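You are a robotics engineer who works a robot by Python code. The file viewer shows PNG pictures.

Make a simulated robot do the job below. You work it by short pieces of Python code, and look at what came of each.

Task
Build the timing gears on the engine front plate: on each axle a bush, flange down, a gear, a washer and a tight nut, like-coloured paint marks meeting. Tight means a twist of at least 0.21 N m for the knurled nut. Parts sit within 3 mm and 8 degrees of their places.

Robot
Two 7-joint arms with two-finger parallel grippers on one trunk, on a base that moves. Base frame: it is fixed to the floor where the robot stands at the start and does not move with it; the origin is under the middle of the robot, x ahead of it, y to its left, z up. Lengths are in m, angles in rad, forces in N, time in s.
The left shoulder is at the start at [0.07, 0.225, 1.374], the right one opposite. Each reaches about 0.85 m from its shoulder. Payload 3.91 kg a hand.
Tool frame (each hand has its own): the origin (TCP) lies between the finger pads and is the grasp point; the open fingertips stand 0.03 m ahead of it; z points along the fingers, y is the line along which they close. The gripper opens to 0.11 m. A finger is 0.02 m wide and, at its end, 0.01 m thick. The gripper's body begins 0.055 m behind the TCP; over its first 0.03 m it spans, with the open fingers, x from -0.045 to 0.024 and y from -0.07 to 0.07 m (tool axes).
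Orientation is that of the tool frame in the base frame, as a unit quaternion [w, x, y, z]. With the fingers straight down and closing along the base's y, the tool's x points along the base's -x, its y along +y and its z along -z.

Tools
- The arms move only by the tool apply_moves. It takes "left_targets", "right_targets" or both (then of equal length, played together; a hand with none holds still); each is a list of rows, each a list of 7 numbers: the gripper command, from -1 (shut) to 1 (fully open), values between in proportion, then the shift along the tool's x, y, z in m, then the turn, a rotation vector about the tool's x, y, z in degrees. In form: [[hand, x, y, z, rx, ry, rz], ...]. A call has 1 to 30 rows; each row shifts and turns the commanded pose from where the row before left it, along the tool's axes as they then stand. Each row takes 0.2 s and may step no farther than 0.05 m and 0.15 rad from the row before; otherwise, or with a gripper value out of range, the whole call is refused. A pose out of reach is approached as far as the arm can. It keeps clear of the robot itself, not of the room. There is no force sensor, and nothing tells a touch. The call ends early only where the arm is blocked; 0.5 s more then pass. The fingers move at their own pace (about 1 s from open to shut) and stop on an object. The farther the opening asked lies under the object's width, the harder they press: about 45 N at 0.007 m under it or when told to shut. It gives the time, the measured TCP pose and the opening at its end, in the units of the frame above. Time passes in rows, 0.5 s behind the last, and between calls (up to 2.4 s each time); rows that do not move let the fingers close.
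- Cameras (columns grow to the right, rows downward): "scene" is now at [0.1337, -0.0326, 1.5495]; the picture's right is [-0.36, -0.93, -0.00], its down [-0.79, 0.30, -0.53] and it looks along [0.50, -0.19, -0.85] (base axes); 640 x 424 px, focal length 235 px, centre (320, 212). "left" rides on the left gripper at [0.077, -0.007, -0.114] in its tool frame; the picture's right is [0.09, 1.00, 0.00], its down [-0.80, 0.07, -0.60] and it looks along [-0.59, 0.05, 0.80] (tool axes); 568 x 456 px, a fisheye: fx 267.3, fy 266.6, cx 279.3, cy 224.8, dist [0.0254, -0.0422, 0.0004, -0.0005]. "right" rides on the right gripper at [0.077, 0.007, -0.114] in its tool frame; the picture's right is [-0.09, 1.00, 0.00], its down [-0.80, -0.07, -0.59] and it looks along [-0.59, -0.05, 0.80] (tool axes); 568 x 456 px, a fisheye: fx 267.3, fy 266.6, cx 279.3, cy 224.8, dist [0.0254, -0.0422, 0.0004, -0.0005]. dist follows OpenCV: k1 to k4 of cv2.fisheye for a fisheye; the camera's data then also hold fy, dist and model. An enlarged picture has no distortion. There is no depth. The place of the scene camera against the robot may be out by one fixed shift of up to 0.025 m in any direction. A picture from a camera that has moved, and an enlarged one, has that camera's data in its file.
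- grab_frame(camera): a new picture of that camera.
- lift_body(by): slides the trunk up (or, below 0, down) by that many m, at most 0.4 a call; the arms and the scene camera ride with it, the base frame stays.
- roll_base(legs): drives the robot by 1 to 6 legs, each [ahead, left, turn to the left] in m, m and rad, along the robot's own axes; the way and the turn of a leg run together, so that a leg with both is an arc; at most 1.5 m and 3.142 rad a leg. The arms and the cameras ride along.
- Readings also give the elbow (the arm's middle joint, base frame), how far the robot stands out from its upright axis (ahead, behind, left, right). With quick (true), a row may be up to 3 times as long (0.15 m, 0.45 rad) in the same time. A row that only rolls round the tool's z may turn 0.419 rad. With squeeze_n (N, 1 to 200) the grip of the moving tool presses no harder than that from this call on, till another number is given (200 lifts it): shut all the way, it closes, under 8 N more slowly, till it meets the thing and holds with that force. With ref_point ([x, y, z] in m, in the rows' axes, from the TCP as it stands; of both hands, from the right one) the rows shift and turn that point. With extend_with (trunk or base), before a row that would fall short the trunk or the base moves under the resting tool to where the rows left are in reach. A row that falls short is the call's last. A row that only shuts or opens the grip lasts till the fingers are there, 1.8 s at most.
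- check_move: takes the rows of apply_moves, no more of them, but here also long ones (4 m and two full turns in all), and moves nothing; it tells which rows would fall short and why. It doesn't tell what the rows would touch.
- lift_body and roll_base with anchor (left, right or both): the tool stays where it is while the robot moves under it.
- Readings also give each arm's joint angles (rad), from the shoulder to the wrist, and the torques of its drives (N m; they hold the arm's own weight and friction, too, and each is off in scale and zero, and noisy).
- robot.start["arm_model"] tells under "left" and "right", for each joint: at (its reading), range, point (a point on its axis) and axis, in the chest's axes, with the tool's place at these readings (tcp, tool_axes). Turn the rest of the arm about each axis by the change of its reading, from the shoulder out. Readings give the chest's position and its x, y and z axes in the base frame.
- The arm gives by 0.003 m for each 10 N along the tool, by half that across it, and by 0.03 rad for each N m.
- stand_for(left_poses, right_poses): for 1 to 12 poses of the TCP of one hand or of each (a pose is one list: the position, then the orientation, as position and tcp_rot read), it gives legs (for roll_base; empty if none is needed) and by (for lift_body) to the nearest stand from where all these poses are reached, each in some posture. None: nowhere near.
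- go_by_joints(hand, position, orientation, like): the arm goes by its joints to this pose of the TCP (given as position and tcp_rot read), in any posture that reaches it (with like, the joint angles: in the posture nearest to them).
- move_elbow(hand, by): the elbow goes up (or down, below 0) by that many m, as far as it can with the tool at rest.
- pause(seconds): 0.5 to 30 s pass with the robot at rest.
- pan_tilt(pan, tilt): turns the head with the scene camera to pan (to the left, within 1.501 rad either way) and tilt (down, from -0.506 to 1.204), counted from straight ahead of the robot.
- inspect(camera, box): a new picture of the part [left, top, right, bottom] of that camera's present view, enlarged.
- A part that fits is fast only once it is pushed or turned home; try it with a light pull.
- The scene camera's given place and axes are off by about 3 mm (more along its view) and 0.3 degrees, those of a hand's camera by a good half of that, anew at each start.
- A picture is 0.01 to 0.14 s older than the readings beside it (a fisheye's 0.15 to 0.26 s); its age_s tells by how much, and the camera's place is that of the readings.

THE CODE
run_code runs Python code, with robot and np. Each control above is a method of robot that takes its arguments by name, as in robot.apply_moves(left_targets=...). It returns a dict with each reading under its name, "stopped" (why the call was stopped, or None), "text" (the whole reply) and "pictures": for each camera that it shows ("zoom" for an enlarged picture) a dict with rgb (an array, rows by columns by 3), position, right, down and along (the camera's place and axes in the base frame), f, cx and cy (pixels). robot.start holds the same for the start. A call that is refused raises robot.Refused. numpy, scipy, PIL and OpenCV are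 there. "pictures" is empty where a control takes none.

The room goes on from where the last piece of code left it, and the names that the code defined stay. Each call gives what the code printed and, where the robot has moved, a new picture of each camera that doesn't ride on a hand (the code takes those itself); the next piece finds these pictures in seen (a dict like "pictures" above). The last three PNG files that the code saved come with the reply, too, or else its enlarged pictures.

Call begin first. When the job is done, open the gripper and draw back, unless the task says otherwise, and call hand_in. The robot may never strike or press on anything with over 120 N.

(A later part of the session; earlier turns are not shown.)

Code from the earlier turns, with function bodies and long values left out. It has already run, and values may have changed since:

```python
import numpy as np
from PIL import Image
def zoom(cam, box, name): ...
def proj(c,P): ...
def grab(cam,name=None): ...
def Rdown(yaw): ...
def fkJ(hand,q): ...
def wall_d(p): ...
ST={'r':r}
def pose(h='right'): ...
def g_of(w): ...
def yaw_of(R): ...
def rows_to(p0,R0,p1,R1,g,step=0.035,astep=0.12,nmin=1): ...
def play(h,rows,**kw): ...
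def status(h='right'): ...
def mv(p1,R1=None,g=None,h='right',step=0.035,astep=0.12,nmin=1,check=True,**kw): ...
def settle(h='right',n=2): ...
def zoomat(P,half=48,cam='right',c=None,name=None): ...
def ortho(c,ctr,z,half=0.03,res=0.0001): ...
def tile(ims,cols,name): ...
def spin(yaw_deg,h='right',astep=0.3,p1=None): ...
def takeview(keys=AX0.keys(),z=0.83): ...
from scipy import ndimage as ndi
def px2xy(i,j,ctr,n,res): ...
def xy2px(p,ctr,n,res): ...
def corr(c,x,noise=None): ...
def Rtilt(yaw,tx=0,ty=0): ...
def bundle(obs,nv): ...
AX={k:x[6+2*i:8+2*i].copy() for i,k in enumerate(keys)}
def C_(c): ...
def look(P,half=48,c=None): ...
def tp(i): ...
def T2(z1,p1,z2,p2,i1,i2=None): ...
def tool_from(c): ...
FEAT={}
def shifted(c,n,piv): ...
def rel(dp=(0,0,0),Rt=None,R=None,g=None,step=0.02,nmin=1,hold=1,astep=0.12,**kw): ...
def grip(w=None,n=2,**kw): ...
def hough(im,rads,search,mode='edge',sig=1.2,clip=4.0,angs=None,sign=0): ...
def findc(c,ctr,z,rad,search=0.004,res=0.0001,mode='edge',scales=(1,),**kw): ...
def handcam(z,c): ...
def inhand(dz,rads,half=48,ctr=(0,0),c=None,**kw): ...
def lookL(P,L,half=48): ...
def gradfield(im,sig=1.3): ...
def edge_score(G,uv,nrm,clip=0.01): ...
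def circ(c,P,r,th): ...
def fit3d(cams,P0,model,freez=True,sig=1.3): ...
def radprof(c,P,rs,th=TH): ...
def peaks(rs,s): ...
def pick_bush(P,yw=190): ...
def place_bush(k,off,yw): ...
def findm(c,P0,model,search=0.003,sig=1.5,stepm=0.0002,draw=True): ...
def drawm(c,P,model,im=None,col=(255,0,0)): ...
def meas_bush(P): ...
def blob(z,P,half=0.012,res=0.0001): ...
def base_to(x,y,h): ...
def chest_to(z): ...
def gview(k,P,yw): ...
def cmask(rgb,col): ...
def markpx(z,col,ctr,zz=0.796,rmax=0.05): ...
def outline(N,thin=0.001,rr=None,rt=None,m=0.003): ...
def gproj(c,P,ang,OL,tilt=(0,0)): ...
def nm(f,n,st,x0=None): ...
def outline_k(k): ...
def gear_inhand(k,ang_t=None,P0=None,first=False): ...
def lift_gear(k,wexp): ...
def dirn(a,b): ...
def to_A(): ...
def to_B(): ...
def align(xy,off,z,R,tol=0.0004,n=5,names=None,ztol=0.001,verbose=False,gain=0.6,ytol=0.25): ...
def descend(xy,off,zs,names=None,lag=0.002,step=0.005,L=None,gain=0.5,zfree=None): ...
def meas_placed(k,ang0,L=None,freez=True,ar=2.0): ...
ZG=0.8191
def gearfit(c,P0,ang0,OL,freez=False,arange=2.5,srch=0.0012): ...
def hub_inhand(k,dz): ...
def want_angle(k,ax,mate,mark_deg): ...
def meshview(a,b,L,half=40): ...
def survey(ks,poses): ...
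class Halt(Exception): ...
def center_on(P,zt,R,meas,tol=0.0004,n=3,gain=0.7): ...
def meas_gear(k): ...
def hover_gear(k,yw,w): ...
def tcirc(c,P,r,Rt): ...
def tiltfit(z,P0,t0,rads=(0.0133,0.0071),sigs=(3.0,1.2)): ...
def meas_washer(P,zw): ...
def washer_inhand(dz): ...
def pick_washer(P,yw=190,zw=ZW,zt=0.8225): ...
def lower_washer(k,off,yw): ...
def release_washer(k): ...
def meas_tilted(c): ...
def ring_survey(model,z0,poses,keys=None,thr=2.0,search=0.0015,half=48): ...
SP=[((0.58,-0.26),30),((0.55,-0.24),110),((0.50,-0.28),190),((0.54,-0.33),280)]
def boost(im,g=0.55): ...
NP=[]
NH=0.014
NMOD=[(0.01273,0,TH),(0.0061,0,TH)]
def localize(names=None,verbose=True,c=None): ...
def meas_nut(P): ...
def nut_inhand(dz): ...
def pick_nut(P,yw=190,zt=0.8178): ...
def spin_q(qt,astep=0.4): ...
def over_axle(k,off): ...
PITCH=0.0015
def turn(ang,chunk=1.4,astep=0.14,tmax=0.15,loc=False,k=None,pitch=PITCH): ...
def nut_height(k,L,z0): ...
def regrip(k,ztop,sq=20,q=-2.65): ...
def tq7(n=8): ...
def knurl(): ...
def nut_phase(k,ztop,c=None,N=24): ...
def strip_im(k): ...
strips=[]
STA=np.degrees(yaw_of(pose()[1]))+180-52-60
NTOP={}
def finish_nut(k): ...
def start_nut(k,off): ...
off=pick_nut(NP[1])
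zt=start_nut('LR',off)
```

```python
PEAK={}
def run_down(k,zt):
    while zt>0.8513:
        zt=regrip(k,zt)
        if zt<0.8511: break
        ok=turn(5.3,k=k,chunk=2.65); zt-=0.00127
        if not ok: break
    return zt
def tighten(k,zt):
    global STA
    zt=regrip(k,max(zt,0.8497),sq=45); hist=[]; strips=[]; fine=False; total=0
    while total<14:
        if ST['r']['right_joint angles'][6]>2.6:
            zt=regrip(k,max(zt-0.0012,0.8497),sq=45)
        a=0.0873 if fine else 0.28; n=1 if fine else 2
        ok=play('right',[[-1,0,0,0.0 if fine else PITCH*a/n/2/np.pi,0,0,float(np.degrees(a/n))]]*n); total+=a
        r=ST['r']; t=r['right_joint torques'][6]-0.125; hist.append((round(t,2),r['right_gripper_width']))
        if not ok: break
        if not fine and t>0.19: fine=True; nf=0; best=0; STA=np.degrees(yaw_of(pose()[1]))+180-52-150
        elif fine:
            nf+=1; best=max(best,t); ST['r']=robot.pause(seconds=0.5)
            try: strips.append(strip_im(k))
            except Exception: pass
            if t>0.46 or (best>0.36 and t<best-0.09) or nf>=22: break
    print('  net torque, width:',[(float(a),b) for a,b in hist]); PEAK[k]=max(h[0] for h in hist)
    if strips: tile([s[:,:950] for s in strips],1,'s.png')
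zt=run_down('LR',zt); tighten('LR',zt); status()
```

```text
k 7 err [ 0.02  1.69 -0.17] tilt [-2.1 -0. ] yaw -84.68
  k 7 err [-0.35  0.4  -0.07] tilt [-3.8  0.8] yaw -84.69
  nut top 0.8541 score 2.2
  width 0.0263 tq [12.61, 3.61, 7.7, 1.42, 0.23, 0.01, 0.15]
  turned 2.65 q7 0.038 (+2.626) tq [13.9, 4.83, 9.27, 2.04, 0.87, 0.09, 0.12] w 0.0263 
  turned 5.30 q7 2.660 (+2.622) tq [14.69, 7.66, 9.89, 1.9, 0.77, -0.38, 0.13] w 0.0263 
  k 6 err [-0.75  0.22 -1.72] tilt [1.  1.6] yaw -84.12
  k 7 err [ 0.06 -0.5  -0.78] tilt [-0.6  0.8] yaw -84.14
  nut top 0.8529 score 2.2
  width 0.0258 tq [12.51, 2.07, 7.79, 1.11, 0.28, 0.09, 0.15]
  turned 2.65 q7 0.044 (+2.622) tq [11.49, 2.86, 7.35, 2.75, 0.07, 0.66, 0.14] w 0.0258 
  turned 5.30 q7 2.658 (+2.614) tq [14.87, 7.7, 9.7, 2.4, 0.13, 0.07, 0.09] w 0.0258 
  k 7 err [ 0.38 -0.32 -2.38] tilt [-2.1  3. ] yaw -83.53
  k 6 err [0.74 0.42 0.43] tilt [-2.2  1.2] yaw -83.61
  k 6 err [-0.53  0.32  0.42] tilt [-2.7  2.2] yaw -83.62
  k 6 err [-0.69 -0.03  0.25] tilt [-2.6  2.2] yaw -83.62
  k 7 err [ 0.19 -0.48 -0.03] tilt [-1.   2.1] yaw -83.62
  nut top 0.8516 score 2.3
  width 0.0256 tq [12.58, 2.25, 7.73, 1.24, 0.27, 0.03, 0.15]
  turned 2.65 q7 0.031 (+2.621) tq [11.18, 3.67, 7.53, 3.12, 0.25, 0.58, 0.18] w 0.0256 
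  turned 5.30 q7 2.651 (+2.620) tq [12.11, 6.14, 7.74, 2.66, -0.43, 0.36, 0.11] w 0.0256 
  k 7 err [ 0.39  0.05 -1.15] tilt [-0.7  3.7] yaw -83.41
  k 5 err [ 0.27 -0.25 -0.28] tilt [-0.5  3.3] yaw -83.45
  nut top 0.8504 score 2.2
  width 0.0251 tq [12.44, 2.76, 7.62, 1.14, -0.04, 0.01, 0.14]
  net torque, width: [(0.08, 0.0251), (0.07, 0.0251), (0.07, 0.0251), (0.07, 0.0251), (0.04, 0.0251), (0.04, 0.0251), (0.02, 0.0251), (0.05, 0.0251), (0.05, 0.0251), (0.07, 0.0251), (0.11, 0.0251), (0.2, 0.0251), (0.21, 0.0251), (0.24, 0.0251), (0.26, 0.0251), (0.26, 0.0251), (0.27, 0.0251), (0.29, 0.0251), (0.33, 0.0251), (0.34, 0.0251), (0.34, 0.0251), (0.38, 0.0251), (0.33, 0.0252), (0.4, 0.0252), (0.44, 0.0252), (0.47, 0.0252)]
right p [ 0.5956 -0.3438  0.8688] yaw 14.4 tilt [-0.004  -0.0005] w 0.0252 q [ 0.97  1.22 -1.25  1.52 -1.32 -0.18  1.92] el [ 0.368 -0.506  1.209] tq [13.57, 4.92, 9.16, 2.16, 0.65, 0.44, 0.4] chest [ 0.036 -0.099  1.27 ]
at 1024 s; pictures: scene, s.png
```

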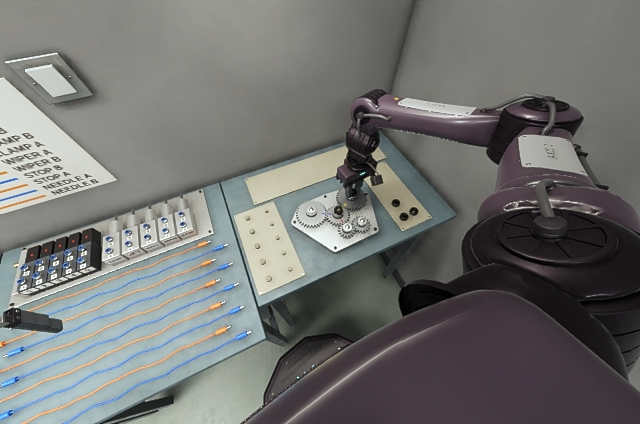

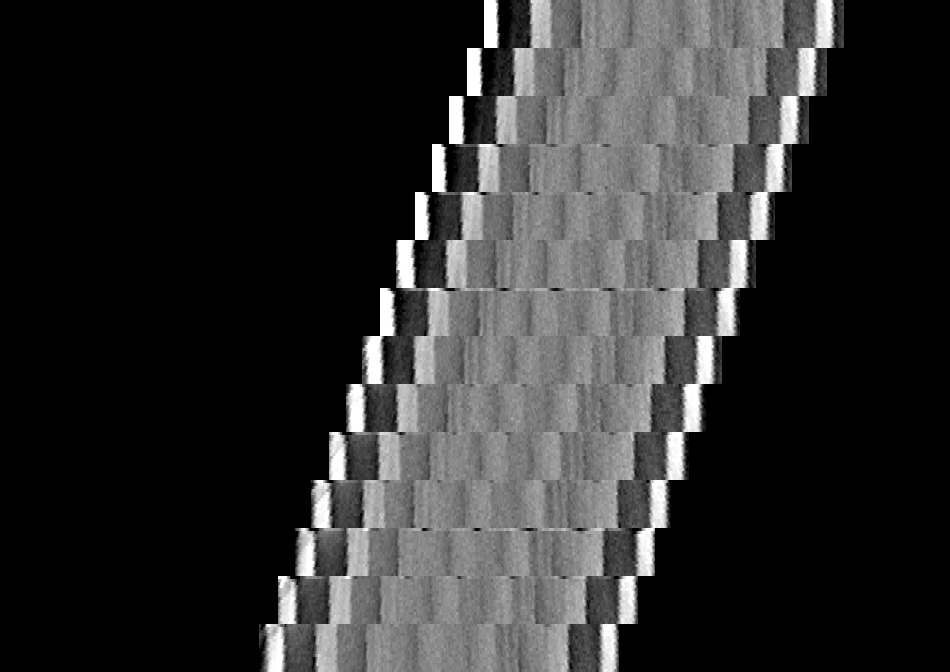

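```python
finish_nut('LR')
def elbow_up():
    dz=0.02-(ST['r']['right_elbow'][2]-ST['r']['chest position'][2])
    if dz>0.015: ST['r']=robot.move_elbow(hand='right',by=float(dz)); status()
elbow_up()
off=pick_nut(NP[2]); assert np.linalg.norm(off[:2])<0.002
zt=start_nut('LL',off); zt=run_down('LL',zt); tighten('LL',zt); status()
```

```text
nut top 0.8497 score 2.2
right p [ 0.5959 -0.344   0.9052] yaw 13.8 tilt [-0.0042  0.0015] w 0.0362 q [ 1.82  1.22 -2.22  1.64 -1.15  0.06  2.09] el [ 0.381 -0.502  1.287] tq [11.73, -3.15, 7.37, 0.09, -0.07, -0.07, 0.1] chest [ 0.036 -0.099  1.269]
  nut [ 0.546  -0.4909  0.7989] 2.5
  off [  1.37  -0.11 -24.31]
  nut [ 0.5463 -0.4914  0.7989] 2.34
  off [-0.45  0.44 -8.67]
  nut [ 0.5458 -0.4915  0.7989] 2.45
  off [ 0.25 -0.39  0.3 ]
right p [ 0.5471 -0.4908  0.8192] yaw -170.2 tilt [-0.0036 -0.0043] w 0.0421 q [ 1.65  1.48 -2.29  1.5  -0.93  0.04 -1.34] el [ 0.321 -0.548  1.256] tq [8.56, -1.36, 6.21, 0.18, -0.03, -0.12, 0.08] chest [ 0.036 -0.099  1.265]
  width 0.026
  inhand [-0.41 -0.04 19.45] 1.76 free z [ 0.21  0.05 18.35] 1.83
  k 4 err [ 0.45  1.22 -7.12] tilt [-0.2  5.4] yaw -53.98
  k 4 err [-0.37 -1.08 -0.46] tilt [-0.4  3.2] yaw -53.94
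  k 4 err [ 0.41 -0.27  0.48] tilt [-1.1  3.2] yaw -53.95
  k 4 err [ 0.34 -0.2   0.36] tilt [-1.1  3.2] yaw -53.95
  k 4 err [ 0.37 -0.22  0.38] tilt [-1.1  3.2] yaw -53.95
  k 4 err [-0.15  0.19 -0.96] tilt [0.2 4.7] yaw -53.94
right p [ 0.5747 -0.2021  0.8834] yaw -53.8 tilt [-0.0018  0.0054] w 0.026 q [ 1.77  0.87 -2.23  1.71 -1.04  0.06 -2.6 ] el [ 0.446 -0.418  1.29 ] tq [15.27, -2.22, 6.9, -0.29, 0.06, -0.02, 0.13] chest [ 0.037 -0.099  1.261]
  z 0.8798 (aim 0.8796) k 4 err [0.18 0.52] tilt [-0.7  5. ] yaw -53.89 tq [15.76, -1.42, 6.93, 0.21, 0.08, -0.06, 0.14] w 0.026
  z 0.8769 (aim 0.8771) k 3 err [-0.45  0.56] tilt [-0.2  5.3] yaw -53.99 tq [15.32, -2.14, 6.98, -0.02, 0.13, -0.04, 0.16] w 0.026
  z 0.8750 (aim 0.8751) k 3 err [-0.27  0.1 ] tilt [0.6 4.4] yaw -54.00 tq [14.52, -1.76, 6.6, 0.42, 0.07, 0.27, 0.1] w 0.026
  z 0.8750 (aim 0.8736) k 3 err [-0.32  0.13] tilt [0.7 4.4] yaw -54.00 tq [13.19, -2.44, 5.81, 0.39, 0.04, 0.26, 0.13] w 0.026
  LAG
  contact, nut bottom 0.8418
  inhand [ 0.29 -0.04 19.12] 2.04 free z [ 0.38 -0.05 18.99] 2.11
  turned 1.40 q7 -1.265 (+1.337) tq [13.17, -0.71, 6.24, 1.83, -0.1, 0.45, 0.15] w 0.026 
  turned 2.80 q7 0.086 (+1.351) tq [13.05, -0.47, 6.84, 2.25, 0.13, 0.63, 0.16] w 0.0261 
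  turned 4.20 q7 1.461 (+1.375) tq [12.24, 0.17, 6.01, 2.54, -0.49, 0.6, 0.16] w 0.0259 
  turned 5.30 q7 2.524 (+1.063) tq [15.38, 0.59, 7.66, 2.28, 0.25, 0.18, 0.06] w 0.0257 
  advance 1.32 mm, lift under pull 0.11 mm
  k 2 err [ 0.8   0.18 -0.92] tilt [-0.  3.] yaw -61.26
  k 2 err [ 0.12 -0.01 -0.09] tilt [-1.3  2.2] yaw -61.32
  nut top 0.8540 score 2.3
  width 0.0257 tq [15.81, -2.83, 7.78, 0.36, 0.61, 0.13, 0.12]
  turned 2.65 q7 0.054 (+2.539) tq [16.89, 1.62, 8.75, 0.07, 0.08, -0.59, 0.16] w 0.0257 
  turned 5.30 q7 2.644 (+2.590) tq [17.22, 3.16, 9.1, 2.6, -0.59, 0.03, 0.13] w 0.0257 
  k 2 err [-0.12  0.55 -1.95] tilt [-0.8 -1. ] yaw -61.15
  k 2 err [-0.17 -0.44 -0.27] tilt [-1.1 -1.4] yaw -61.21
  nut top 0.8528 score 2.3
  width 0.0253 tq [15.73, -2.49, 7.79, 0.1, 0.45, 0.16, 0.18]
  turned 2.65 q7 0.061 (+2.562) tq [16.13, -0.13, 9.13, 1.45, 0.38, 0.08, 0.14] w 0.0253 
  turned 5.30 q7 2.653 (+2.592) tq [17.45, 2.08, 9.35, 1.71, 0.61, -0.4, 0.18] w 0.0253 
  k 3 err [-0.35 -0.15 -1.46] tilt [-3.  -0.6] yaw -60.87
  k 2 err [-0.11  0.11 -0.62] tilt [-4.4  0. ] yaw -60.97
  nut top 0.8516 score 2.4
  width 0.026 tq [15.88, -1.19, 7.21, -1.06, -0.11, -0.35, 0.08]
  turned 2.65 q7 0.042 (+2.552) tq [13.62, 0.07, 7.24, 2.87, 0.07, 0.55, 0.15] w 0.0257 
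  turned 5.30 q7 2.634 (+2.592) tq [16.62, 1.01, 9.39, 2.36, 0.59, 0.12, 0.06] w 0.0257 
  k 2 err [ 0.06 -0.25 -0.73] tilt [-3.8 -0.4] yaw -61.88
  nut top 0.8503 score 2.4
  width 0.0252 tq [15.73, -0.9, 7.26, 0.3, 0.14, -0.01, 0.11]
  net torque, width: [(0.05, 0.0252), (0.05, 0.0252), (0.05, 0.0252), (-0.05, 0.0252), (0.07, 0.0252), (0.04, 0.0252), (0.05, 0.0252), (0.05, 0.0252), (0.05, 0.0252), (0.02, 0.0252), (0.05, 0.0252), (0.15, 0.0252), (0.16, 0.0252), (0.22, 0.0251), (0.26, 0.0251), (0.28, 0.0251), (0.3, 0.025), (0.32, 0.025), (0.34, 0.025), (0.32, 0.025), (0.43, 0.025), (0.43, 0.025), (0.44, 0.025), (0.45, 0.0251), (0.46, 0.0251)]
right p [ 0.5757 -0.2018  0.8687] yaw 19.5 tilt [-0.0039 -0.0007] w 0.0251 q [ 1.24  0.94 -1.55  1.6  -1.32 -0.2   2.22] el [ 0.427 -0.439  1.208] tq [17.24, 1.56, 9.83, 2.09, 0.4, -0.02, 0.38] chest [ 0.038 -0.098  1.27 ]
at 1143 s; pictures: scene, s.png
```

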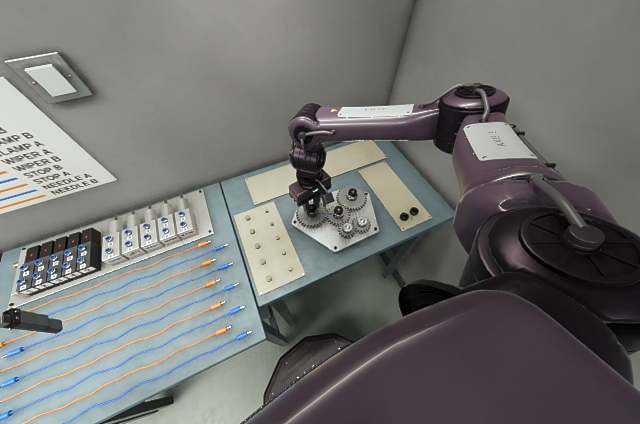

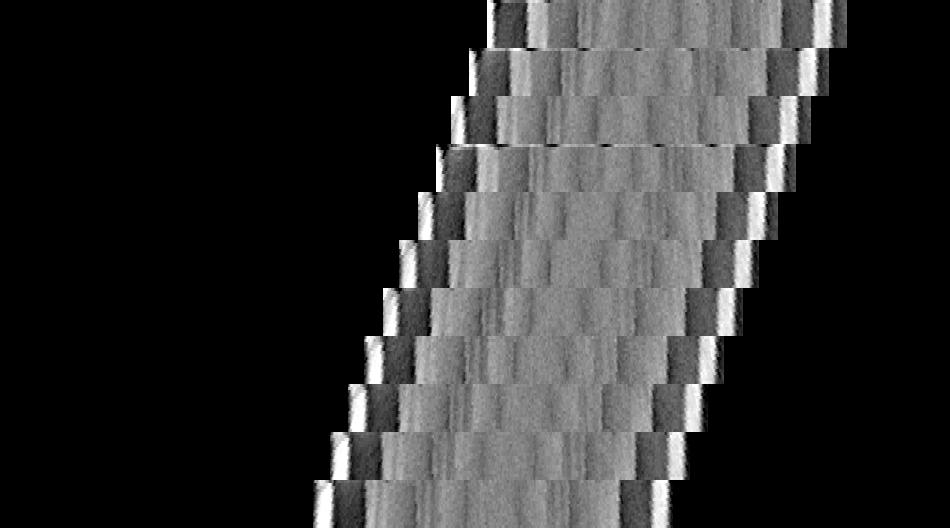

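```python
finish_nut('LL'); elbow_up()
off=pick_nut(NP[3],yw=103); assert np.linalg.norm(off[:2])<0.002
zt=start_nut('S2',off); zt=run_down('S2',zt); tighten('S2',zt); status()
```

```text
nut top 0.8500 score 2.1
right p [ 0.5753 -0.1996  0.9067] yaw 18.8 tilt [-0.0039 -0.0007] w 0.0359 q [ 1.72  0.91 -2.11  1.72 -1.14  0.04  2.39] el [ 0.443 -0.428  1.292] tq [14.67, -1.68, 7.57, 0.13, -0.03, -0.07, 0.06] chest [ 0.037 -0.098  1.269]
  nut [ 0.4873 -0.4918  0.7989] 3.67
  off [  0.53  -0.32 -26.16]
  nut [ 0.4869 -0.491   0.7989] 3.42
  off [-0.7   0.3  -8.96]
  nut [ 0.4892 -0.4927  0.7989] 3.31
  off [ 0.1  -1.05  1.75]
  nut [ 0.4888 -0.4929  0.7989] 3.42
  off [ 0.2  -0.48  0.57]
  nut [ 0.4873 -0.4904  0.7989] 3.43
  off [ 0.36  1.   -0.73]
  nut [ 0.4879 -0.4918  0.7989] 3.44
  off [ 0.04 -0.31  0.14]
right p [ 0.4892 -0.4924  0.8183] yaw 103.2 tilt [0.0025 0.0031] w 0.0421 q [ 1.64  1.66 -2.29  1.68 -0.92 -0.07  0.13] el [ 0.271 -0.57   1.257] tq [5.23, -1.87, 6.23, 0.86, 0.04, -0.07, 0.11] chest [ 0.035 -0.1    1.271]
  width 0.026
  inhand [ 0.23 -0.14 19.08] 3.05 free z [ 0.68 -0.15 18.26] 3.28
  k 6 err [ 1.13  1.26 -7.91] tilt [-0.1 -3.4] yaw -67.46
  k 6 err [-1.4  -0.54 -0.22] tilt [ 0.6 -5.2] yaw -67.39
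  k 6 err [ 0.07 -0.29  0.04] tilt [ 0.2 -4.7] yaw -67.44
right p [ 0.4905 -0.3372  0.8812] yaw -67.6 tilt [-0.0006 -0.0044] w 0.026 q [ 1.49  1.46 -1.94  1.99 -1.16 -0.19 -2.68] el [ 0.329 -0.546  1.263] tq [8.17, 0.29, 6.79, 1.58, 0.03, 0.06, 0.12] chest [ 0.035 -0.1    1.273]
  z 0.8800 (aim 0.8793) k 5 err [ 0.03 -0.31] tilt [-0.1 -3.2] yaw -67.45 tq [8.31, 0.88, 6.64, 2.07, 0.04, 0.0, 0.13] w 0.026
  z 0.8768 (aim 0.8768) k 5 err [ 0.08 -0.1 ] tilt [ 0.7 -4.5] yaw -67.45 tq [8.21, 0.03, 6.54, 1.88, 0.07, -0.04, 0.16] w 0.026
  z 0.8756 (aim 0.8748) k 5 err [ 0.14 -0.3 ] tilt [-0.2 -3.7] yaw -67.42 tq [7.82, 0.89, 5.75, 1.84, -0.29, -0.12, 0.14] w 0.026
  z 0.8757 (aim 0.8733) k 5 err [ 0.12 -0.31] tilt [-0.7 -3.7] yaw -67.41 tq [7.32, 0.56, 5.1, 1.1, 0.01, -0.35, 0.14] w 0.026
  LAG
  contact, nut bottom 0.8429
  inhand [ 0.58 -0.06 18.84] 2.25 free z [ 0.29 -0.12 19.38] 2.31
  turned 1.40 q7 -1.300 (+1.388) tq [6.12, 1.12, 4.92, 1.65, 0.06, 0.09, 0.16] w 0.026 
  turned 2.80 q7 0.089 (+1.389) tq [6.46, 1.84, 5.23, 2.04, 0.41, 0.25, 0.17] w 0.026 
  turned 4.20 q7 1.482 (+1.393) tq [6.88, 3.06, 5.62, 2.04, 0.06, 0.13, 0.15] w 0.026 
  turned 5.30 q7 2.585 (+1.103) tq [6.88, 3.92, 5.71, 2.04, 0.12, 0.12, 0.16] w 0.026 
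  advance 1.57 mm, lift under pull 0.01 mm
  k 6 err [0.2  0.38 0.48] tilt [ 0.1 -1.2] yaw -71.09
  nut top 0.8544 score 2.3
  width 0.026 tq [8.75, 3.73, 6.89, 2.29, 0.19, 0.02, 0.15]
  turned 2.65 q7 -0.007 (+2.639) tq [8.53, 5.66, 7.41, 2.18, 0.29, 0.08, 0.19] w 0.026 
  turned 5.30 q7 2.630 (+2.637) tq [9.21, 8.26, 7.58, 2.06, -0.32, -0.16, 0.09] w 0.0261 
  k 6 err [-0.32  0.5  -1.26] tilt [0.4 2.1] yaw -71.84
  k 6 err [-0.47  0.02 -0.53] tilt [1.7 1.2] yaw -71.86
  nut top 0.8530 score 2.3
  width 0.0261 tq [8.63, 5.6, 7.05, 2.38, 0.24, 0.08, 0.12]
  turned 2.65 q7 -0.016 (+2.632) tq [9.04, 6.91, 6.95, 2.17, -0.13, -0.05, 0.12] w 0.0261 
  turned 5.30 q7 2.627 (+2.643) tq [10.63, 9.67, 8.82, 3.33, 0.08, 0.09, 0.16] w 0.026 
  k 6 err [ 0.55  0.05 -1.37] tilt [0.6 2.5] yaw -73.04
  k 6 err [ 0.11  0.49 -0.32] tilt [0.7 1.2] yaw -73.08
  nut top 0.8517 score 2.3
  width 0.0258 tq [7.81, 9.33, 6.52, 2.43, -0.21, -0.23, 0.13]
  turned 2.65 q7 -0.010 (+2.645) tq [7.83, 8.43, 6.67, 3.68, -0.19, 0.49, 0.15] w 0.0258 
  turned 5.30 q7 2.637 (+2.647) tq [9.82, 9.86, 7.99, 2.82, 0.46, 0.01, 0.04] w 0.0258 
  k 6 err [ 0.14 -0.21 -1.06] tilt [-1.1 -1.8] yaw -74.05
  k 6 err [ 0.35  0.33 -0.26] tilt [-1.5  0.1] yaw -74.06
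  nut top 0.8504 score 2.4
  width 0.0251 tq [7.83, 8.54, 6.3, 2.89, -0.09, 0.14, 0.14]
  net torque, width: [(0.05, 0.0251), (0.05, 0.0251), (0.07, 0.0251), (0.04, 0.0251), (0.02, 0.0251), (0.05, 0.0251), (0.04, 0.0251), (0.07, 0.0251), (0.05, 0.0251), (0.05, 0.0251), (0.15, 0.0251), (0.22, 0.0251), (0.2, 0.0251), (0.22, 0.0251), (0.27, 0.0251), (0.28, 0.0251), (0.27, 0.0251), (0.28, 0.0251), (0.33, 0.0251), (0.34, 0.0251), (0.21, 0.0251), (0.4, 0.0251), (0.42, 0.0251), (0.43, 0.0251), (0.44, 0.0252), (0.44, 0.0252), (0.49, 0.0252)]
right p [ 0.493  -0.3373  0.8691] yaw 19.2 tilt [-0.0016 -0.0023] w 0.0252 q [ 0.56  1.4  -1.02  1.91 -1.18 -0.29  2.  ] el [ 0.321 -0.544  1.241] tq [10.3, 10.46, 8.87, 2.89, 0.39, -0.09, 0.43] chest [ 0.038 -0.099  1.294]
at 1263 s; pictures: scene, s.png
```

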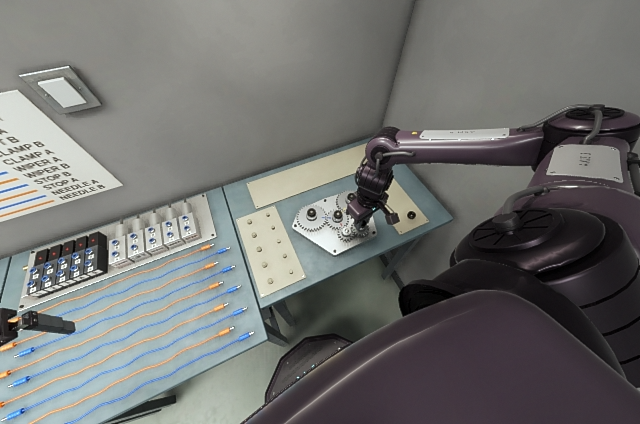

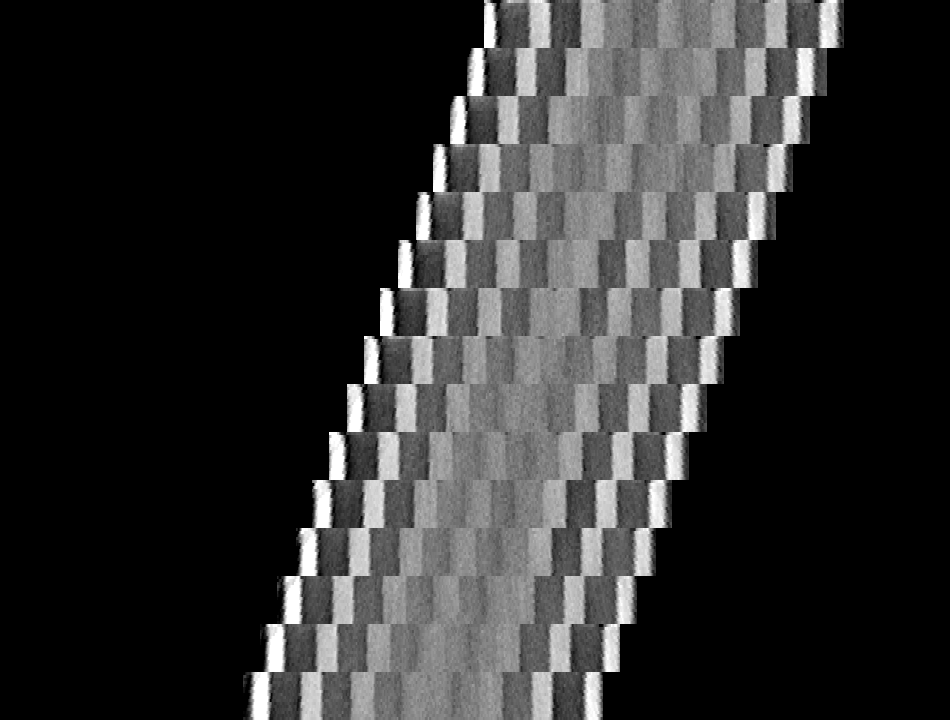

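```python
finish_nut('S2'); assert mv([0.50,-0.33,0.94]); assert mv([0.56,-0.22,0.94]); chest_to(1.268); status(); elbow_up(); status()
assert mv([0.55,-0.33,0.915]); status()
off=pick_nut(NP[4],yw=160); assert np.linalg.norm(off[:2])<0.002
zt=start_nut('S1',off); Image.fromarray(ST['im']).save('n.png')
```

```text
nut top 0.8495 score 2.6
right p [ 0.5608 -0.2198  0.9361] yaw 18.6 tilt [0.0039 0.0006] w 0.0361 q [ 1.39  1.07 -1.56  1.79 -1.44 -0.12  2.32] el [ 0.416 -0.466  1.24 ] tq [13.06, 1.25, 7.59, 1.46, 0.12, -0.06, 0.08] chest [ 0.035 -0.099  1.27 ]
right p [ 0.5605 -0.2199  0.936 ] yaw 18.6 tilt [0.0039 0.0006] w 0.0361 q [ 1.75  1.03 -2.01  1.83 -1.26  0.01  2.39] el [ 0.42  -0.46   1.287] tq [13.29, -2.25, 7.72, 0.05, 0.11, -0.09, 0.07] chest [ 0.035 -0.098  1.265]
right p [ 0.5605 -0.2199  0.936 ] yaw 18.6 tilt [0.0039 0.0006] w 0.0361 q [ 1.75  1.03 -2.01  1.83 -1.26  0.01  2.39] el [ 0.42  -0.46   1.287] tq [13.29, -2.25, 7.72, 0.05, 0.11, -0.09, 0.07] chest [ 0.035 -0.098  1.265]
right p [ 0.5491 -0.3301  0.9152] yaw 18.6 tilt [0.0039 0.0006] w 0.0361 q [ 1.75  1.34 -2.07  1.85 -1.24 -0.05  2.09] el [ 0.357 -0.527  1.272] tq [11.01, -3.02, 7.3, 1.08, -0.07, -0.1, 0.16] chest [ 0.036 -0.099  1.268]
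  nut [ 0.4983 -0.533   0.7989] 2.42
  off [ -1.     0.65 -25.02]
  nut [ 0.4986 -0.5346  0.7989] 2.9
  off [ 0.45 -1.01 -6.45]
  nut [ 0.4983 -0.5335  0.7989] 3.01
  off [-0.17  0.58 -0.47]
  nut [ 0.4987 -0.5335  0.7989] 2.98
  off [-0.12 -0.07  0.39]
right p [ 0.4997 -0.5326  0.8173] yaw 160.2 tilt [-0.002   0.0003] w 0.0422 q [ 1.6   1.65 -2.25  1.56 -0.91  0.01 -0.96] el [ 0.273 -0.57   1.258] tq [5.79, -0.61, 6.3, -0.16, -0.03, 0.01, 0.1] chest [ 0.036 -0.1    1.272]
  width 0.0256
  inhand [ 0.18 -0.04 18.46] 2.73 free z [-0.55 -0.17 19.8 ] 2.91
  k 5 err [-0.93  0.82 -7.9 ] tilt [-0.   6.2] yaw -57.51
  k 5 err [ 0.56  0.09 -0.45] tilt [-4.4 -3.3] yaw -57.60
  k 5 err [ 0.21 -0.2  -0.63] tilt [-3.7 -2.9] yaw -57.60
right p [ 0.4836 -0.2869  0.8822] yaw -57.5 tilt [-0.0037 -0.0025] w 0.0256 q [ 1.56  1.32 -2.01  2.04 -1.17 -0.2  -2.67] el [ 0.363 -0.519  1.265] tq [9.9, -0.78, 6.6, 2.09, 0.03, 0.0, 0.14] chest [ 0.035 -0.099  1.271]
  z 0.8794 (aim 0.8794) k 5 err [-0.62  0.26] tilt [-3.6 -3. ] yaw -57.59 tq [9.82, 0.05, 6.51, 2.28, 0.07, -0.06, 0.15] w 0.0256
  z 0.8763 (aim 0.8769) k 5 err [-0.27  0.25] tilt [-5.5 -1.8] yaw -57.51 tq [10.33, -0.02, 6.66, 1.74, -0.12, -0.02, 0.12] w 0.0254
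  z 0.8755 (aim 0.8749) k 5 err [-0.08 -0.08] tilt [-3.7 -0. ] yaw -57.51 tq [8.99, 0.61, 5.71, 1.9, -0.41, -0.16, 0.14] w 0.0254
  z 0.8756 (aim 0.8734) k 5 err [-0.11 -0.08] tilt [-2.6 -0.6] yaw -57.53 tq [7.99, -0.32, 4.67, 1.77, -0.13, -0.04, 0.14] w 0.0254
  LAG
  contact, nut bottom 0.8427
  inhand [ 0.59 -0.08 18.86] 2.19 free z [ 0.15 -0.13 19.65] 2.29
  turned 1.40 q7 -1.278 (+1.406) tq [7.0, 0.27, 4.61, 2.63, -0.28, 0.42, 0.11] w 0.0254 
  turned 2.80 q7 0.117 (+1.395) tq [7.29, -0.53, 5.07, 2.66, 0.12, 0.44, 0.21] w 0.0254 
  turned 4.20 q7 1.510 (+1.393) tq [8.02, 0.23, 5.5, 2.11, 0.56, 0.31, 0.12] w 0.0254 
  turned 5.30 q7 2.597 (+1.087) tq [8.39, 1.25, 5.92, 2.07, 0.06, 0.06, 0.18] w 0.0254 
  advance 1.53 mm, lift under pull -0.06 mm
at 1306 s; pictures: scene, n.png
```

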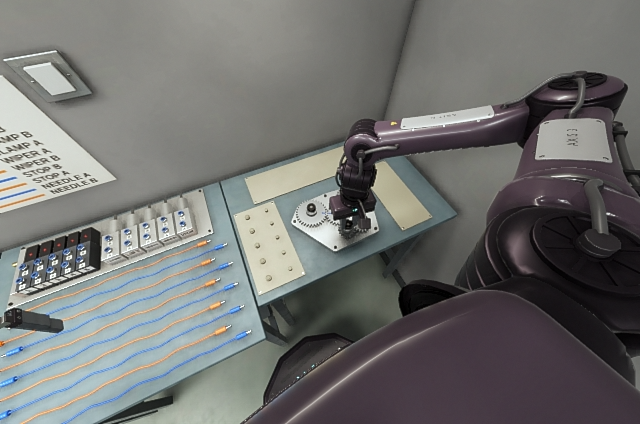

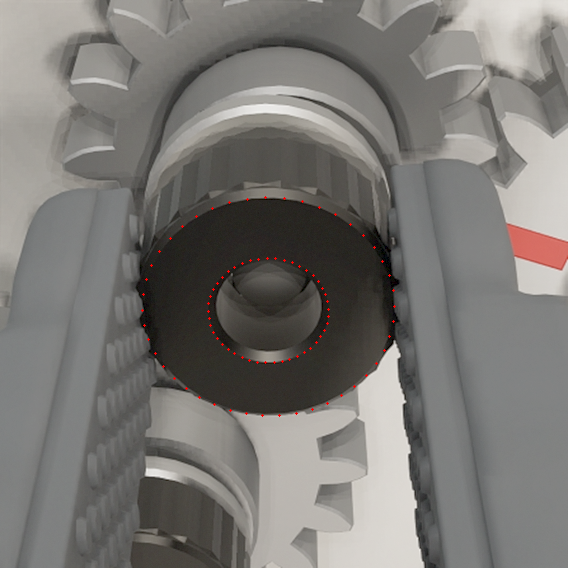

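```python
zt=run_down('S1',zt); tighten('S1',zt); status()
```

```text
k 5 err [-0.21  0.62 -0.27] tilt [-6.7 -2.4] yaw -60.40
  k 5 err [-0.14 -0.    0.61] tilt [ 2.9 -5.1] yaw -60.37
  nut top 0.8539 score 2.2
  width 0.0257 tq [9.6, 0.29, 6.06, 2.05, -0.4, -0.01, 0.11]
  turned 2.65 q7 0.017 (+2.649) tq [8.51, 0.37, 5.93, 3.22, -0.12, 0.52, 0.09] w 0.0257 
  turned 5.30 q7 2.644 (+2.627) tq [12.19, 2.24, 8.71, 3.1, 0.07, 0.01, 0.1] w 0.0257 
  k 5 err [ 1.02  0.   -2.48] tilt [ 2.4 -3.3] yaw -60.72
  k 5 err [-0.02 -0.1   0.46] tilt [ 2.1 -3.9] yaw -60.77
  nut top 0.8528 score 2.2
  width 0.0258 tq [10.19, -0.4, 6.87, 2.37, 0.31, 0.14, 0.14]
  turned 2.65 q7 0.002 (+2.630) tq [9.13, 1.33, 6.51, 3.49, -0.22, 0.49, 0.16] w 0.0257 
  turned 5.30 q7 2.653 (+2.651) tq [13.19, 1.18, 9.58, 2.22, 0.69, -0.19, 0.16] w 0.0257 
  k 5 err [-0.12 -0.4  -0.78] tilt [ 1.4 -1.8] yaw -60.59
  nut top 0.8516 score 2.3
  width 0.0257 tq [9.62, -0.38, 6.24, 1.66, -0.42, 0.05, 0.12]
  turned 2.65 q7 0.007 (+2.637) tq [9.74, 0.62, 7.21, 2.54, 0.41, 0.17, 0.1] w 0.0254 
  turned 5.30 q7 2.649 (+2.642) tq [12.15, 2.03, 8.71, 3.08, 0.07, 0.04, 0.11] w 0.0254 
  k 5 err [-0.13 -0.34 -0.9 ] tilt [ 0.8 -3.1] yaw -60.46
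  nut top 0.8502 score 2.3
  width 0.025 tq [10.85, -1.32, 7.64, 1.58, 0.7, -0.3, 0.14]
  net torque, width: [(0.04, 0.025), (0.05, 0.025), (-0.01, 0.025), (0.05, 0.025), (0.05, 0.025), (-0.01, 0.025), (-0.04, 0.025), (0.05, 0.025), (-0.01, 0.025), (0.05, 0.025), (0.07, 0.025), (0.14, 0.025), (0.21, 0.025), (0.11, 0.0252), (0.22, 0.0252), (0.22, 0.0252), (0.27, 0.0252), (0.27, 0.0252), (0.3, 0.0251), (0.3, 0.0251), (0.32, 0.0251), (0.34, 0.0251), (0.42, 0.0251), (0.42, 0.0251), (0.42, 0.0251), (0.34, 0.0252), (0.41, 0.0252), (0.48, 0.0252)]
right p [ 0.4849 -0.2875  0.8702] yaw 16.8 tilt [-0.0037 -0.0026] w 0.0252 q [ 1.26  1.32 -1.72  1.99 -1.18 -0.25  2.27] el [ 0.359 -0.522  1.243] tq [9.84, 1.69, 7.23, 2.12, 0.32, 0.27, 0.44] chest [ 0.036 -0.098  1.276]
at 1388 s; pictures: scene, s.png
```

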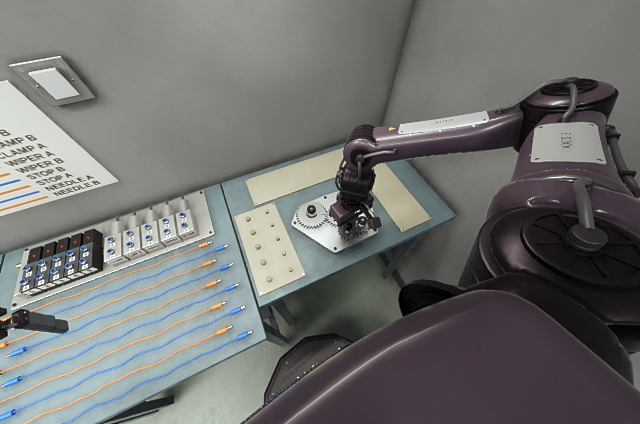

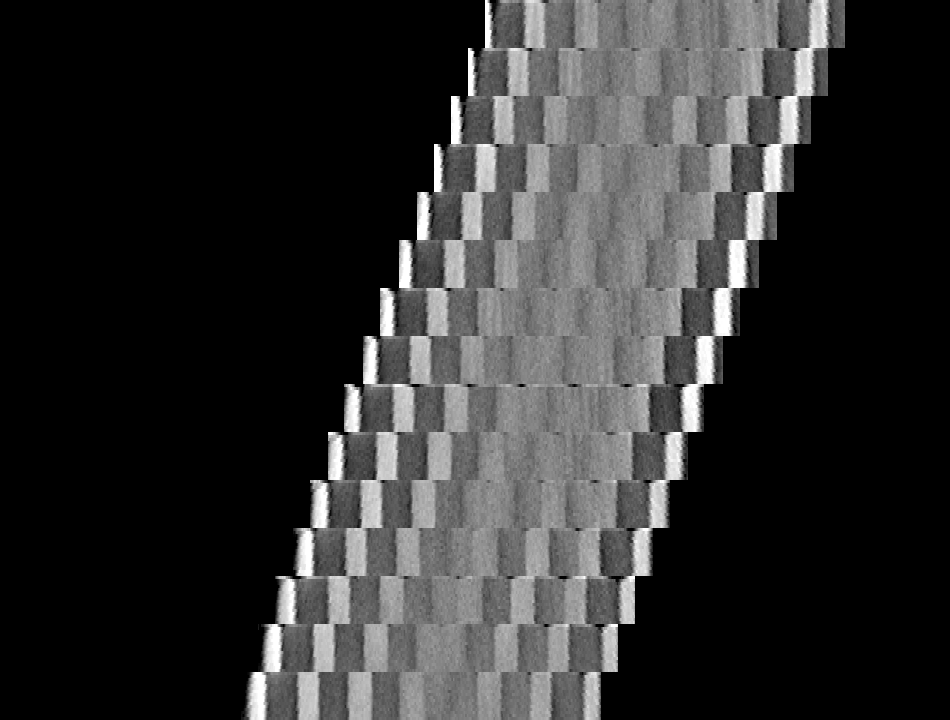

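```python
finish_nut('S1'); elbow_up()
for k in ['C','LR']:
    spin(150 if k=='C' else 60); R=Rdown(yaw_of(pose()[1])); assert mv([*AX[k],0.905],R); settle(); ST['holding']=True
    L=align(AX[k],np.array([0,-0.00015,0.025]),0.885,R,tol=0.0008,ytol=3,n=2)
    L=align(AX[k],np.array([0,-0.00015,0.025]),0.8702,R,tol=0.0005,ytol=3,n=4)
    print('w',grip(None,3,squeeze_n=45),tq7(3)); v=[]
    for i in range(3):
        play('right',[[-1,0,0,0,0,0,4.0]]); v.append((round(ST['r']['right_joint torques'][6]-0.125,2),ST['r']['right_gripper_width']))
        if v[-1][0]>0.4: break
    print(k,'net torque',v)
    grip(0.036,2); rel([0,0,0.036],step=0.012,hold=2); ST['holding']=False
Image.fromarray(grab('right')['rgb']).save('f.png')
```

```text
nut top 0.8494 score 2.4
right p [ 0.4855 -0.287   0.9063] yaw 16.1 tilt [0.0017 0.0023] w 0.0362 q [ 1.88  1.31 -2.29  2.09 -1.16 -0.13  2.37] el [ 0.361 -0.524  1.287] tq [9.11, -4.3, 6.78, 1.12, 0.14, -0.05, 0.09] chest [ 0.036 -0.099  1.27 ]
  k 8 err [  0.87   1.14 -19.87] tilt [-1.   4.9] yaw 150.03
  k 6 err [-0.21 -0.15 -0.25] tilt [-1.5  3.6] yaw 150.00
  k 6 err [ -0.21  -0.15 -15.05] tilt [-1.5  3.6] yaw 150.00
  k 5 err [ 0.32 -0.55  0.18] tilt [-1.7  3.9] yaw 150.01
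  k 5 err [-0.03 -0.64 -0.02] tilt [-1.1  4.5] yaw 150.01
  k 5 err [-0.02  0.95  0.51] tilt [-2.2  3.6] yaw 149.99
  k 5 err [0.02 0.1  0.07] tilt [-0.5  5.2] yaw 149.99
w 0.0252 (0.24, 0.029439202887759492)
C net torque [(0.54, 0.0252)]
  k 8 err [ -0.48  -0.05 -19.54] tilt [-0.4 -0.8] yaw 59.99
  k 7 err [ 0.53  0.04 -0.47] tilt [-0.3 -1.9] yaw 60.00
  k 7 err [  0.53   0.04 -15.27] tilt [-0.3 -1.9] yaw 60.00
  k 6 err [ 0.11  0.27 -0.38] tilt [-1.1 -1.2] yaw 60.01
w 0.0259 (0.12666666666666668, 0.009428090415820642)
LR net torque [(0.28, 0.0259), (0.21, 0.0252), (0.22, 0.025)]
at 1417 s; pictures: scene, f.png
```

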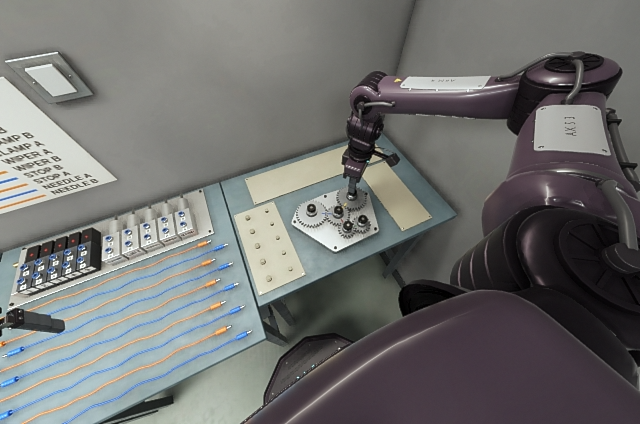

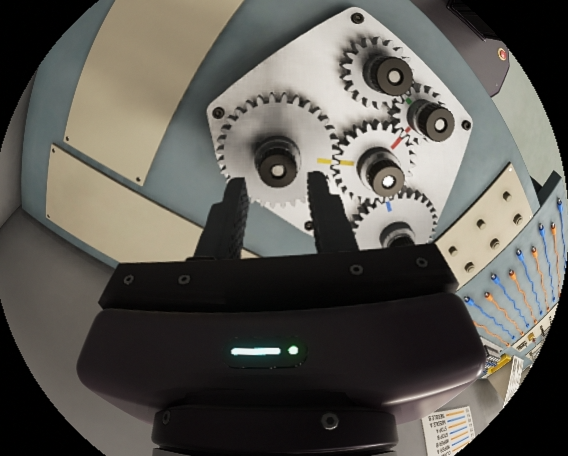

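```python
def test_nut(k,yw):
    spin(yw); R=Rdown(yaw_of(pose()[1])); assert mv([*AX[k],0.905],R); settle(); ST['holding']=True
    o_=np.array([0,-0.00015,0.025])
    import io,contextlib
    with contextlib.redirect_stdout(io.StringIO()):
        L=align(AX[k],o_,0.885,R,tol=0.0008,ytol=3,n=2)
        L=align(AX[k],o_,0.8702,R,tol=0.0005,ytol=3,n=4)
    w=grip(None,3,squeeze_n=45); v=[]
    for i in range(9):
        play('right',[[-1,0,0,0,0,0,4.0]]); v.append((round(ST['r']['right_joint torques'][6]-0.125,2),ST['r']['right_gripper_width']))
        if v[-1][0]>0.38: break
    print(k,'landmarks',L['k'],'w',w,'net torque',v)
    grip(0.036,2); rel([0,0,0.036],step=0.012,hold=2); ST['holding']=False
for k,yw in [('LR',48),('LL',100),('S1',150),('S2',190)]: test_nut(k,yw)
Image.fromarray(grab('right')['rgb']).save('f.png')
```

```text
LR landmarks 6 w 0.0252 net torque [(0.4, 0.0252)]
LL landmarks 4 w 0.0255 net torque [(0.26, 0.0255), (0.3, 0.0256), (0.27, 0.0255), (0.14, 0.0252), (0.3, 0.0253), (0.49, 0.0253)]
S1 landmarks 6 w 0.0256 net torque [(0.11, 0.0255), (0.18, 0.0251), (0.34, 0.0253), (0.52, 0.0253)]
S2 landmarks 4 w 0.0258 net torque [(0.39, 0.0258)]
at 1463 s; pictures: scene, f.png
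```

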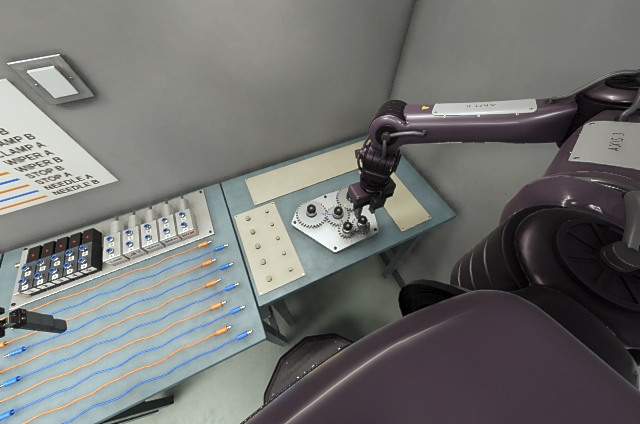

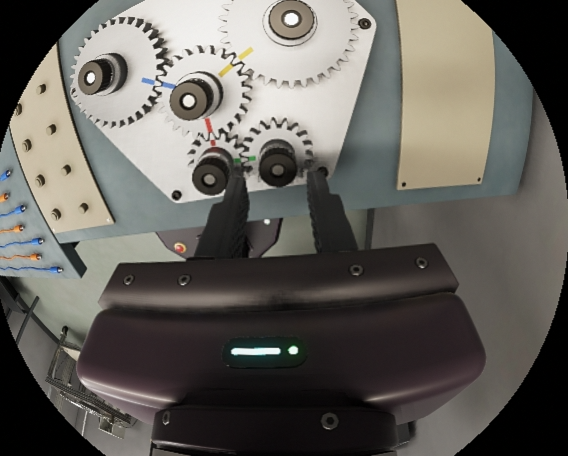

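```python
import io,contextlib
with contextlib.redirect_stdout(io.StringIO()) as buf:
    ims=survey(['G3','G1','G5','G2','G4'],[((0.50,-0.29),190),((0.54,-0.33),270),((0.55,-0.25),110),((0.58,-0.28),20)])
print('\n'.join(l for l in buf.getvalue().split('\n') if not l.startswith('  ')))
NOUT,ims=ring_survey(NMOD,0.8495,SP[:3],thr=1.9)
spin(20); mv([0.61,-0.265,0.97],Rdown(np.radians(20)),g=1.0); settle(); ST['r']=robot.pause(seconds=0.5)
L=localize(verbose=False); z=lookL([0.548,-0.277,0.82],L,125)
Image.fromarray(ortho(z,(0.548,-0.277),ZG,0.135,0.00025)).save('final.png')
ims=[]
for a,b in [('C','S1'),('S1','S2'),('C','LR'),('C','LL')]:
    z,Pm=meshview(a,b,L,30); ims.append(ortho(z,Pm,ZG,0.02,0.0001))
tile(ims,4,'marks.png')
```

```text
G3 ang 182.19 off [ 0.43 -0.03] tri [ 0.5441 -0.2794  0.8193]
G1 ang 5.46 off [1.29 0.29] tri [ 0.4857 -0.2878  0.8187]
G5 ang 87.30 off [-0.   0.7] tri [ 0.4917 -0.3377  0.8183]
G2 ang 126.82 off [0.09 0.44] tri [ 0.596  -0.345   0.8179]
G4 ang 247.53 off [-0.5 -0.1] tri [ 0.5742 -0.2014  0.8183]

S2 off [0.2  0.21] z 0.8500 [0.07 0.11 0.08]
S1 off [0.15 0.04] z 0.8498 [0.07 0.07 0.13]
C off [0.04 0.08] z 0.8493 [0.04 0.09 0.05]
LR off [-0.02  0.12] z 0.8496 [0.16 0.13 0.06]
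LL off [0.12 0.26] z 0.8488 [0.06 0.06]
at 1489 s; pictures: scene, final.png, marks.png
```

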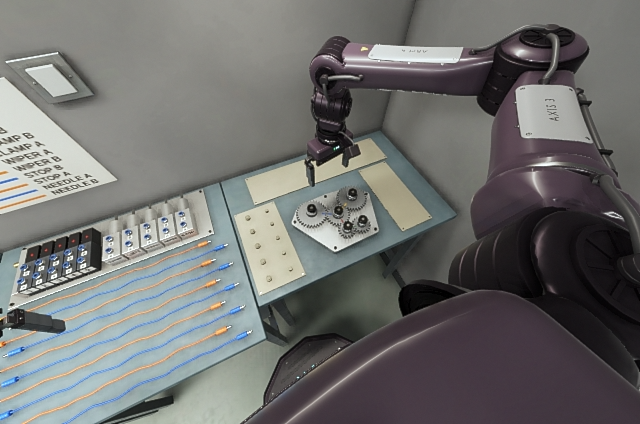

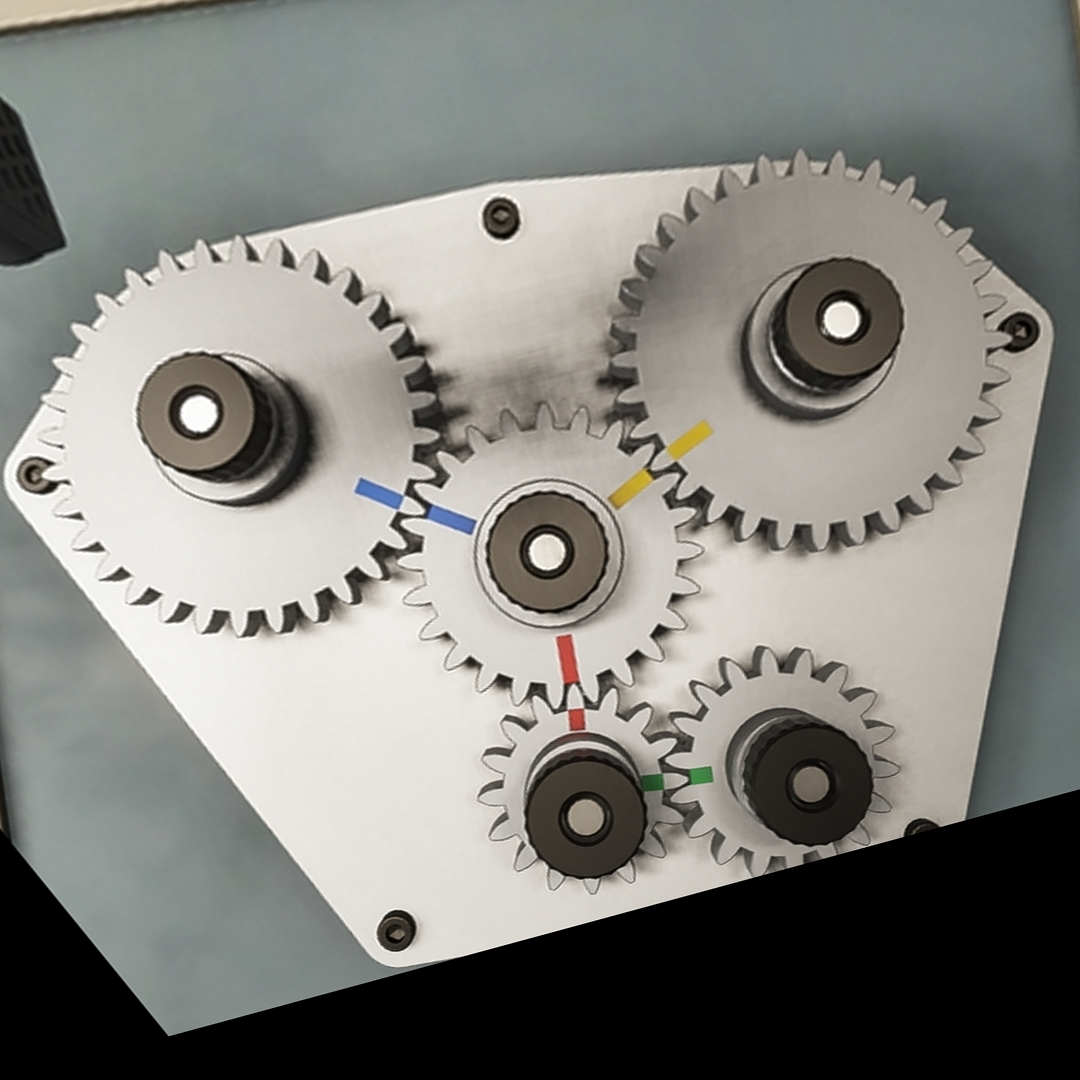

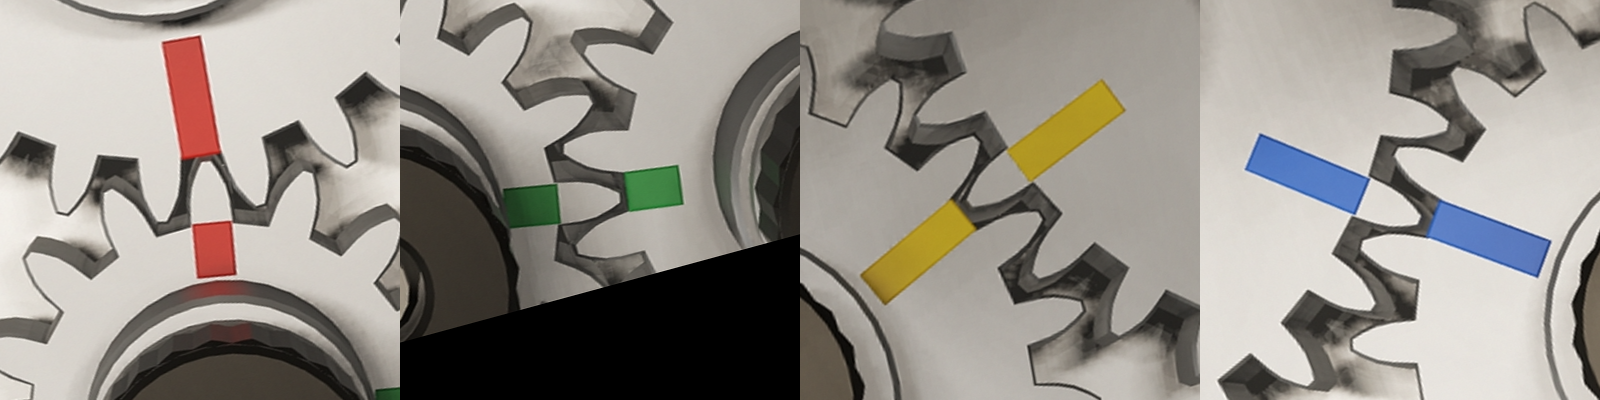

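```python
chest_to(1.37); mv([0.52,-0.22,1.08],g=1.0); ST['r']=robot.pause(seconds=2); status(); status('left')
zs=zoom('scene',[225,130,445,300],'last.png')
```

```text
right p [ 0.5197 -0.2197  1.0807] yaw 20.1 tilt [-0.0043  0.0013] w 0.1099 q [ 1.92  1.1  -2.06  2.03 -1.34  0.06  2.48] el [ 0.407 -0.48   1.41 ] tq [12.17, -3.47, 7.09, -0.05, 0.04, 0.0, 0.13] chest [ 0.035 -0.098  1.367]
left p [0.3387 0.3559 1.1333] yaw 20.1 tilt [-0.0014  0.0079] w 0.1099 q [ 2.08  1.09 -2.1   1.89 -1.44  0.18  2.32] el [0.057 0.425 1.435] tq [18.01, -3.91, 8.75, -1.5, -0.04, 0.15, -0.11] chest [ 0.035 -0.098  1.367]
at 1494 s; pictures: scene, last.png
```

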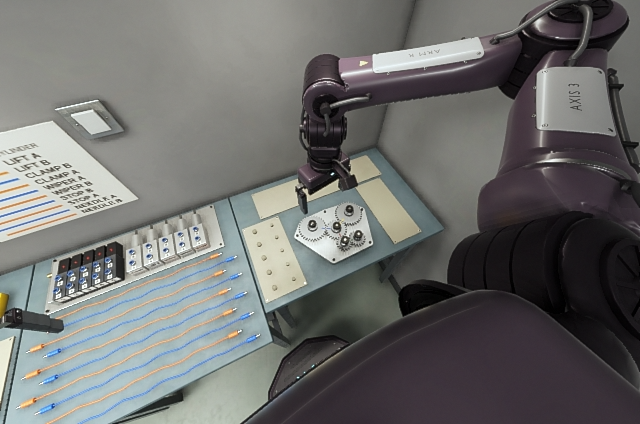

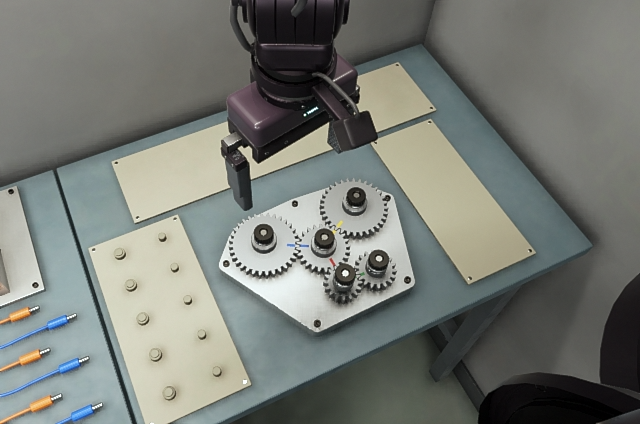

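Request:
hand_in()

```text
Handed in.
```

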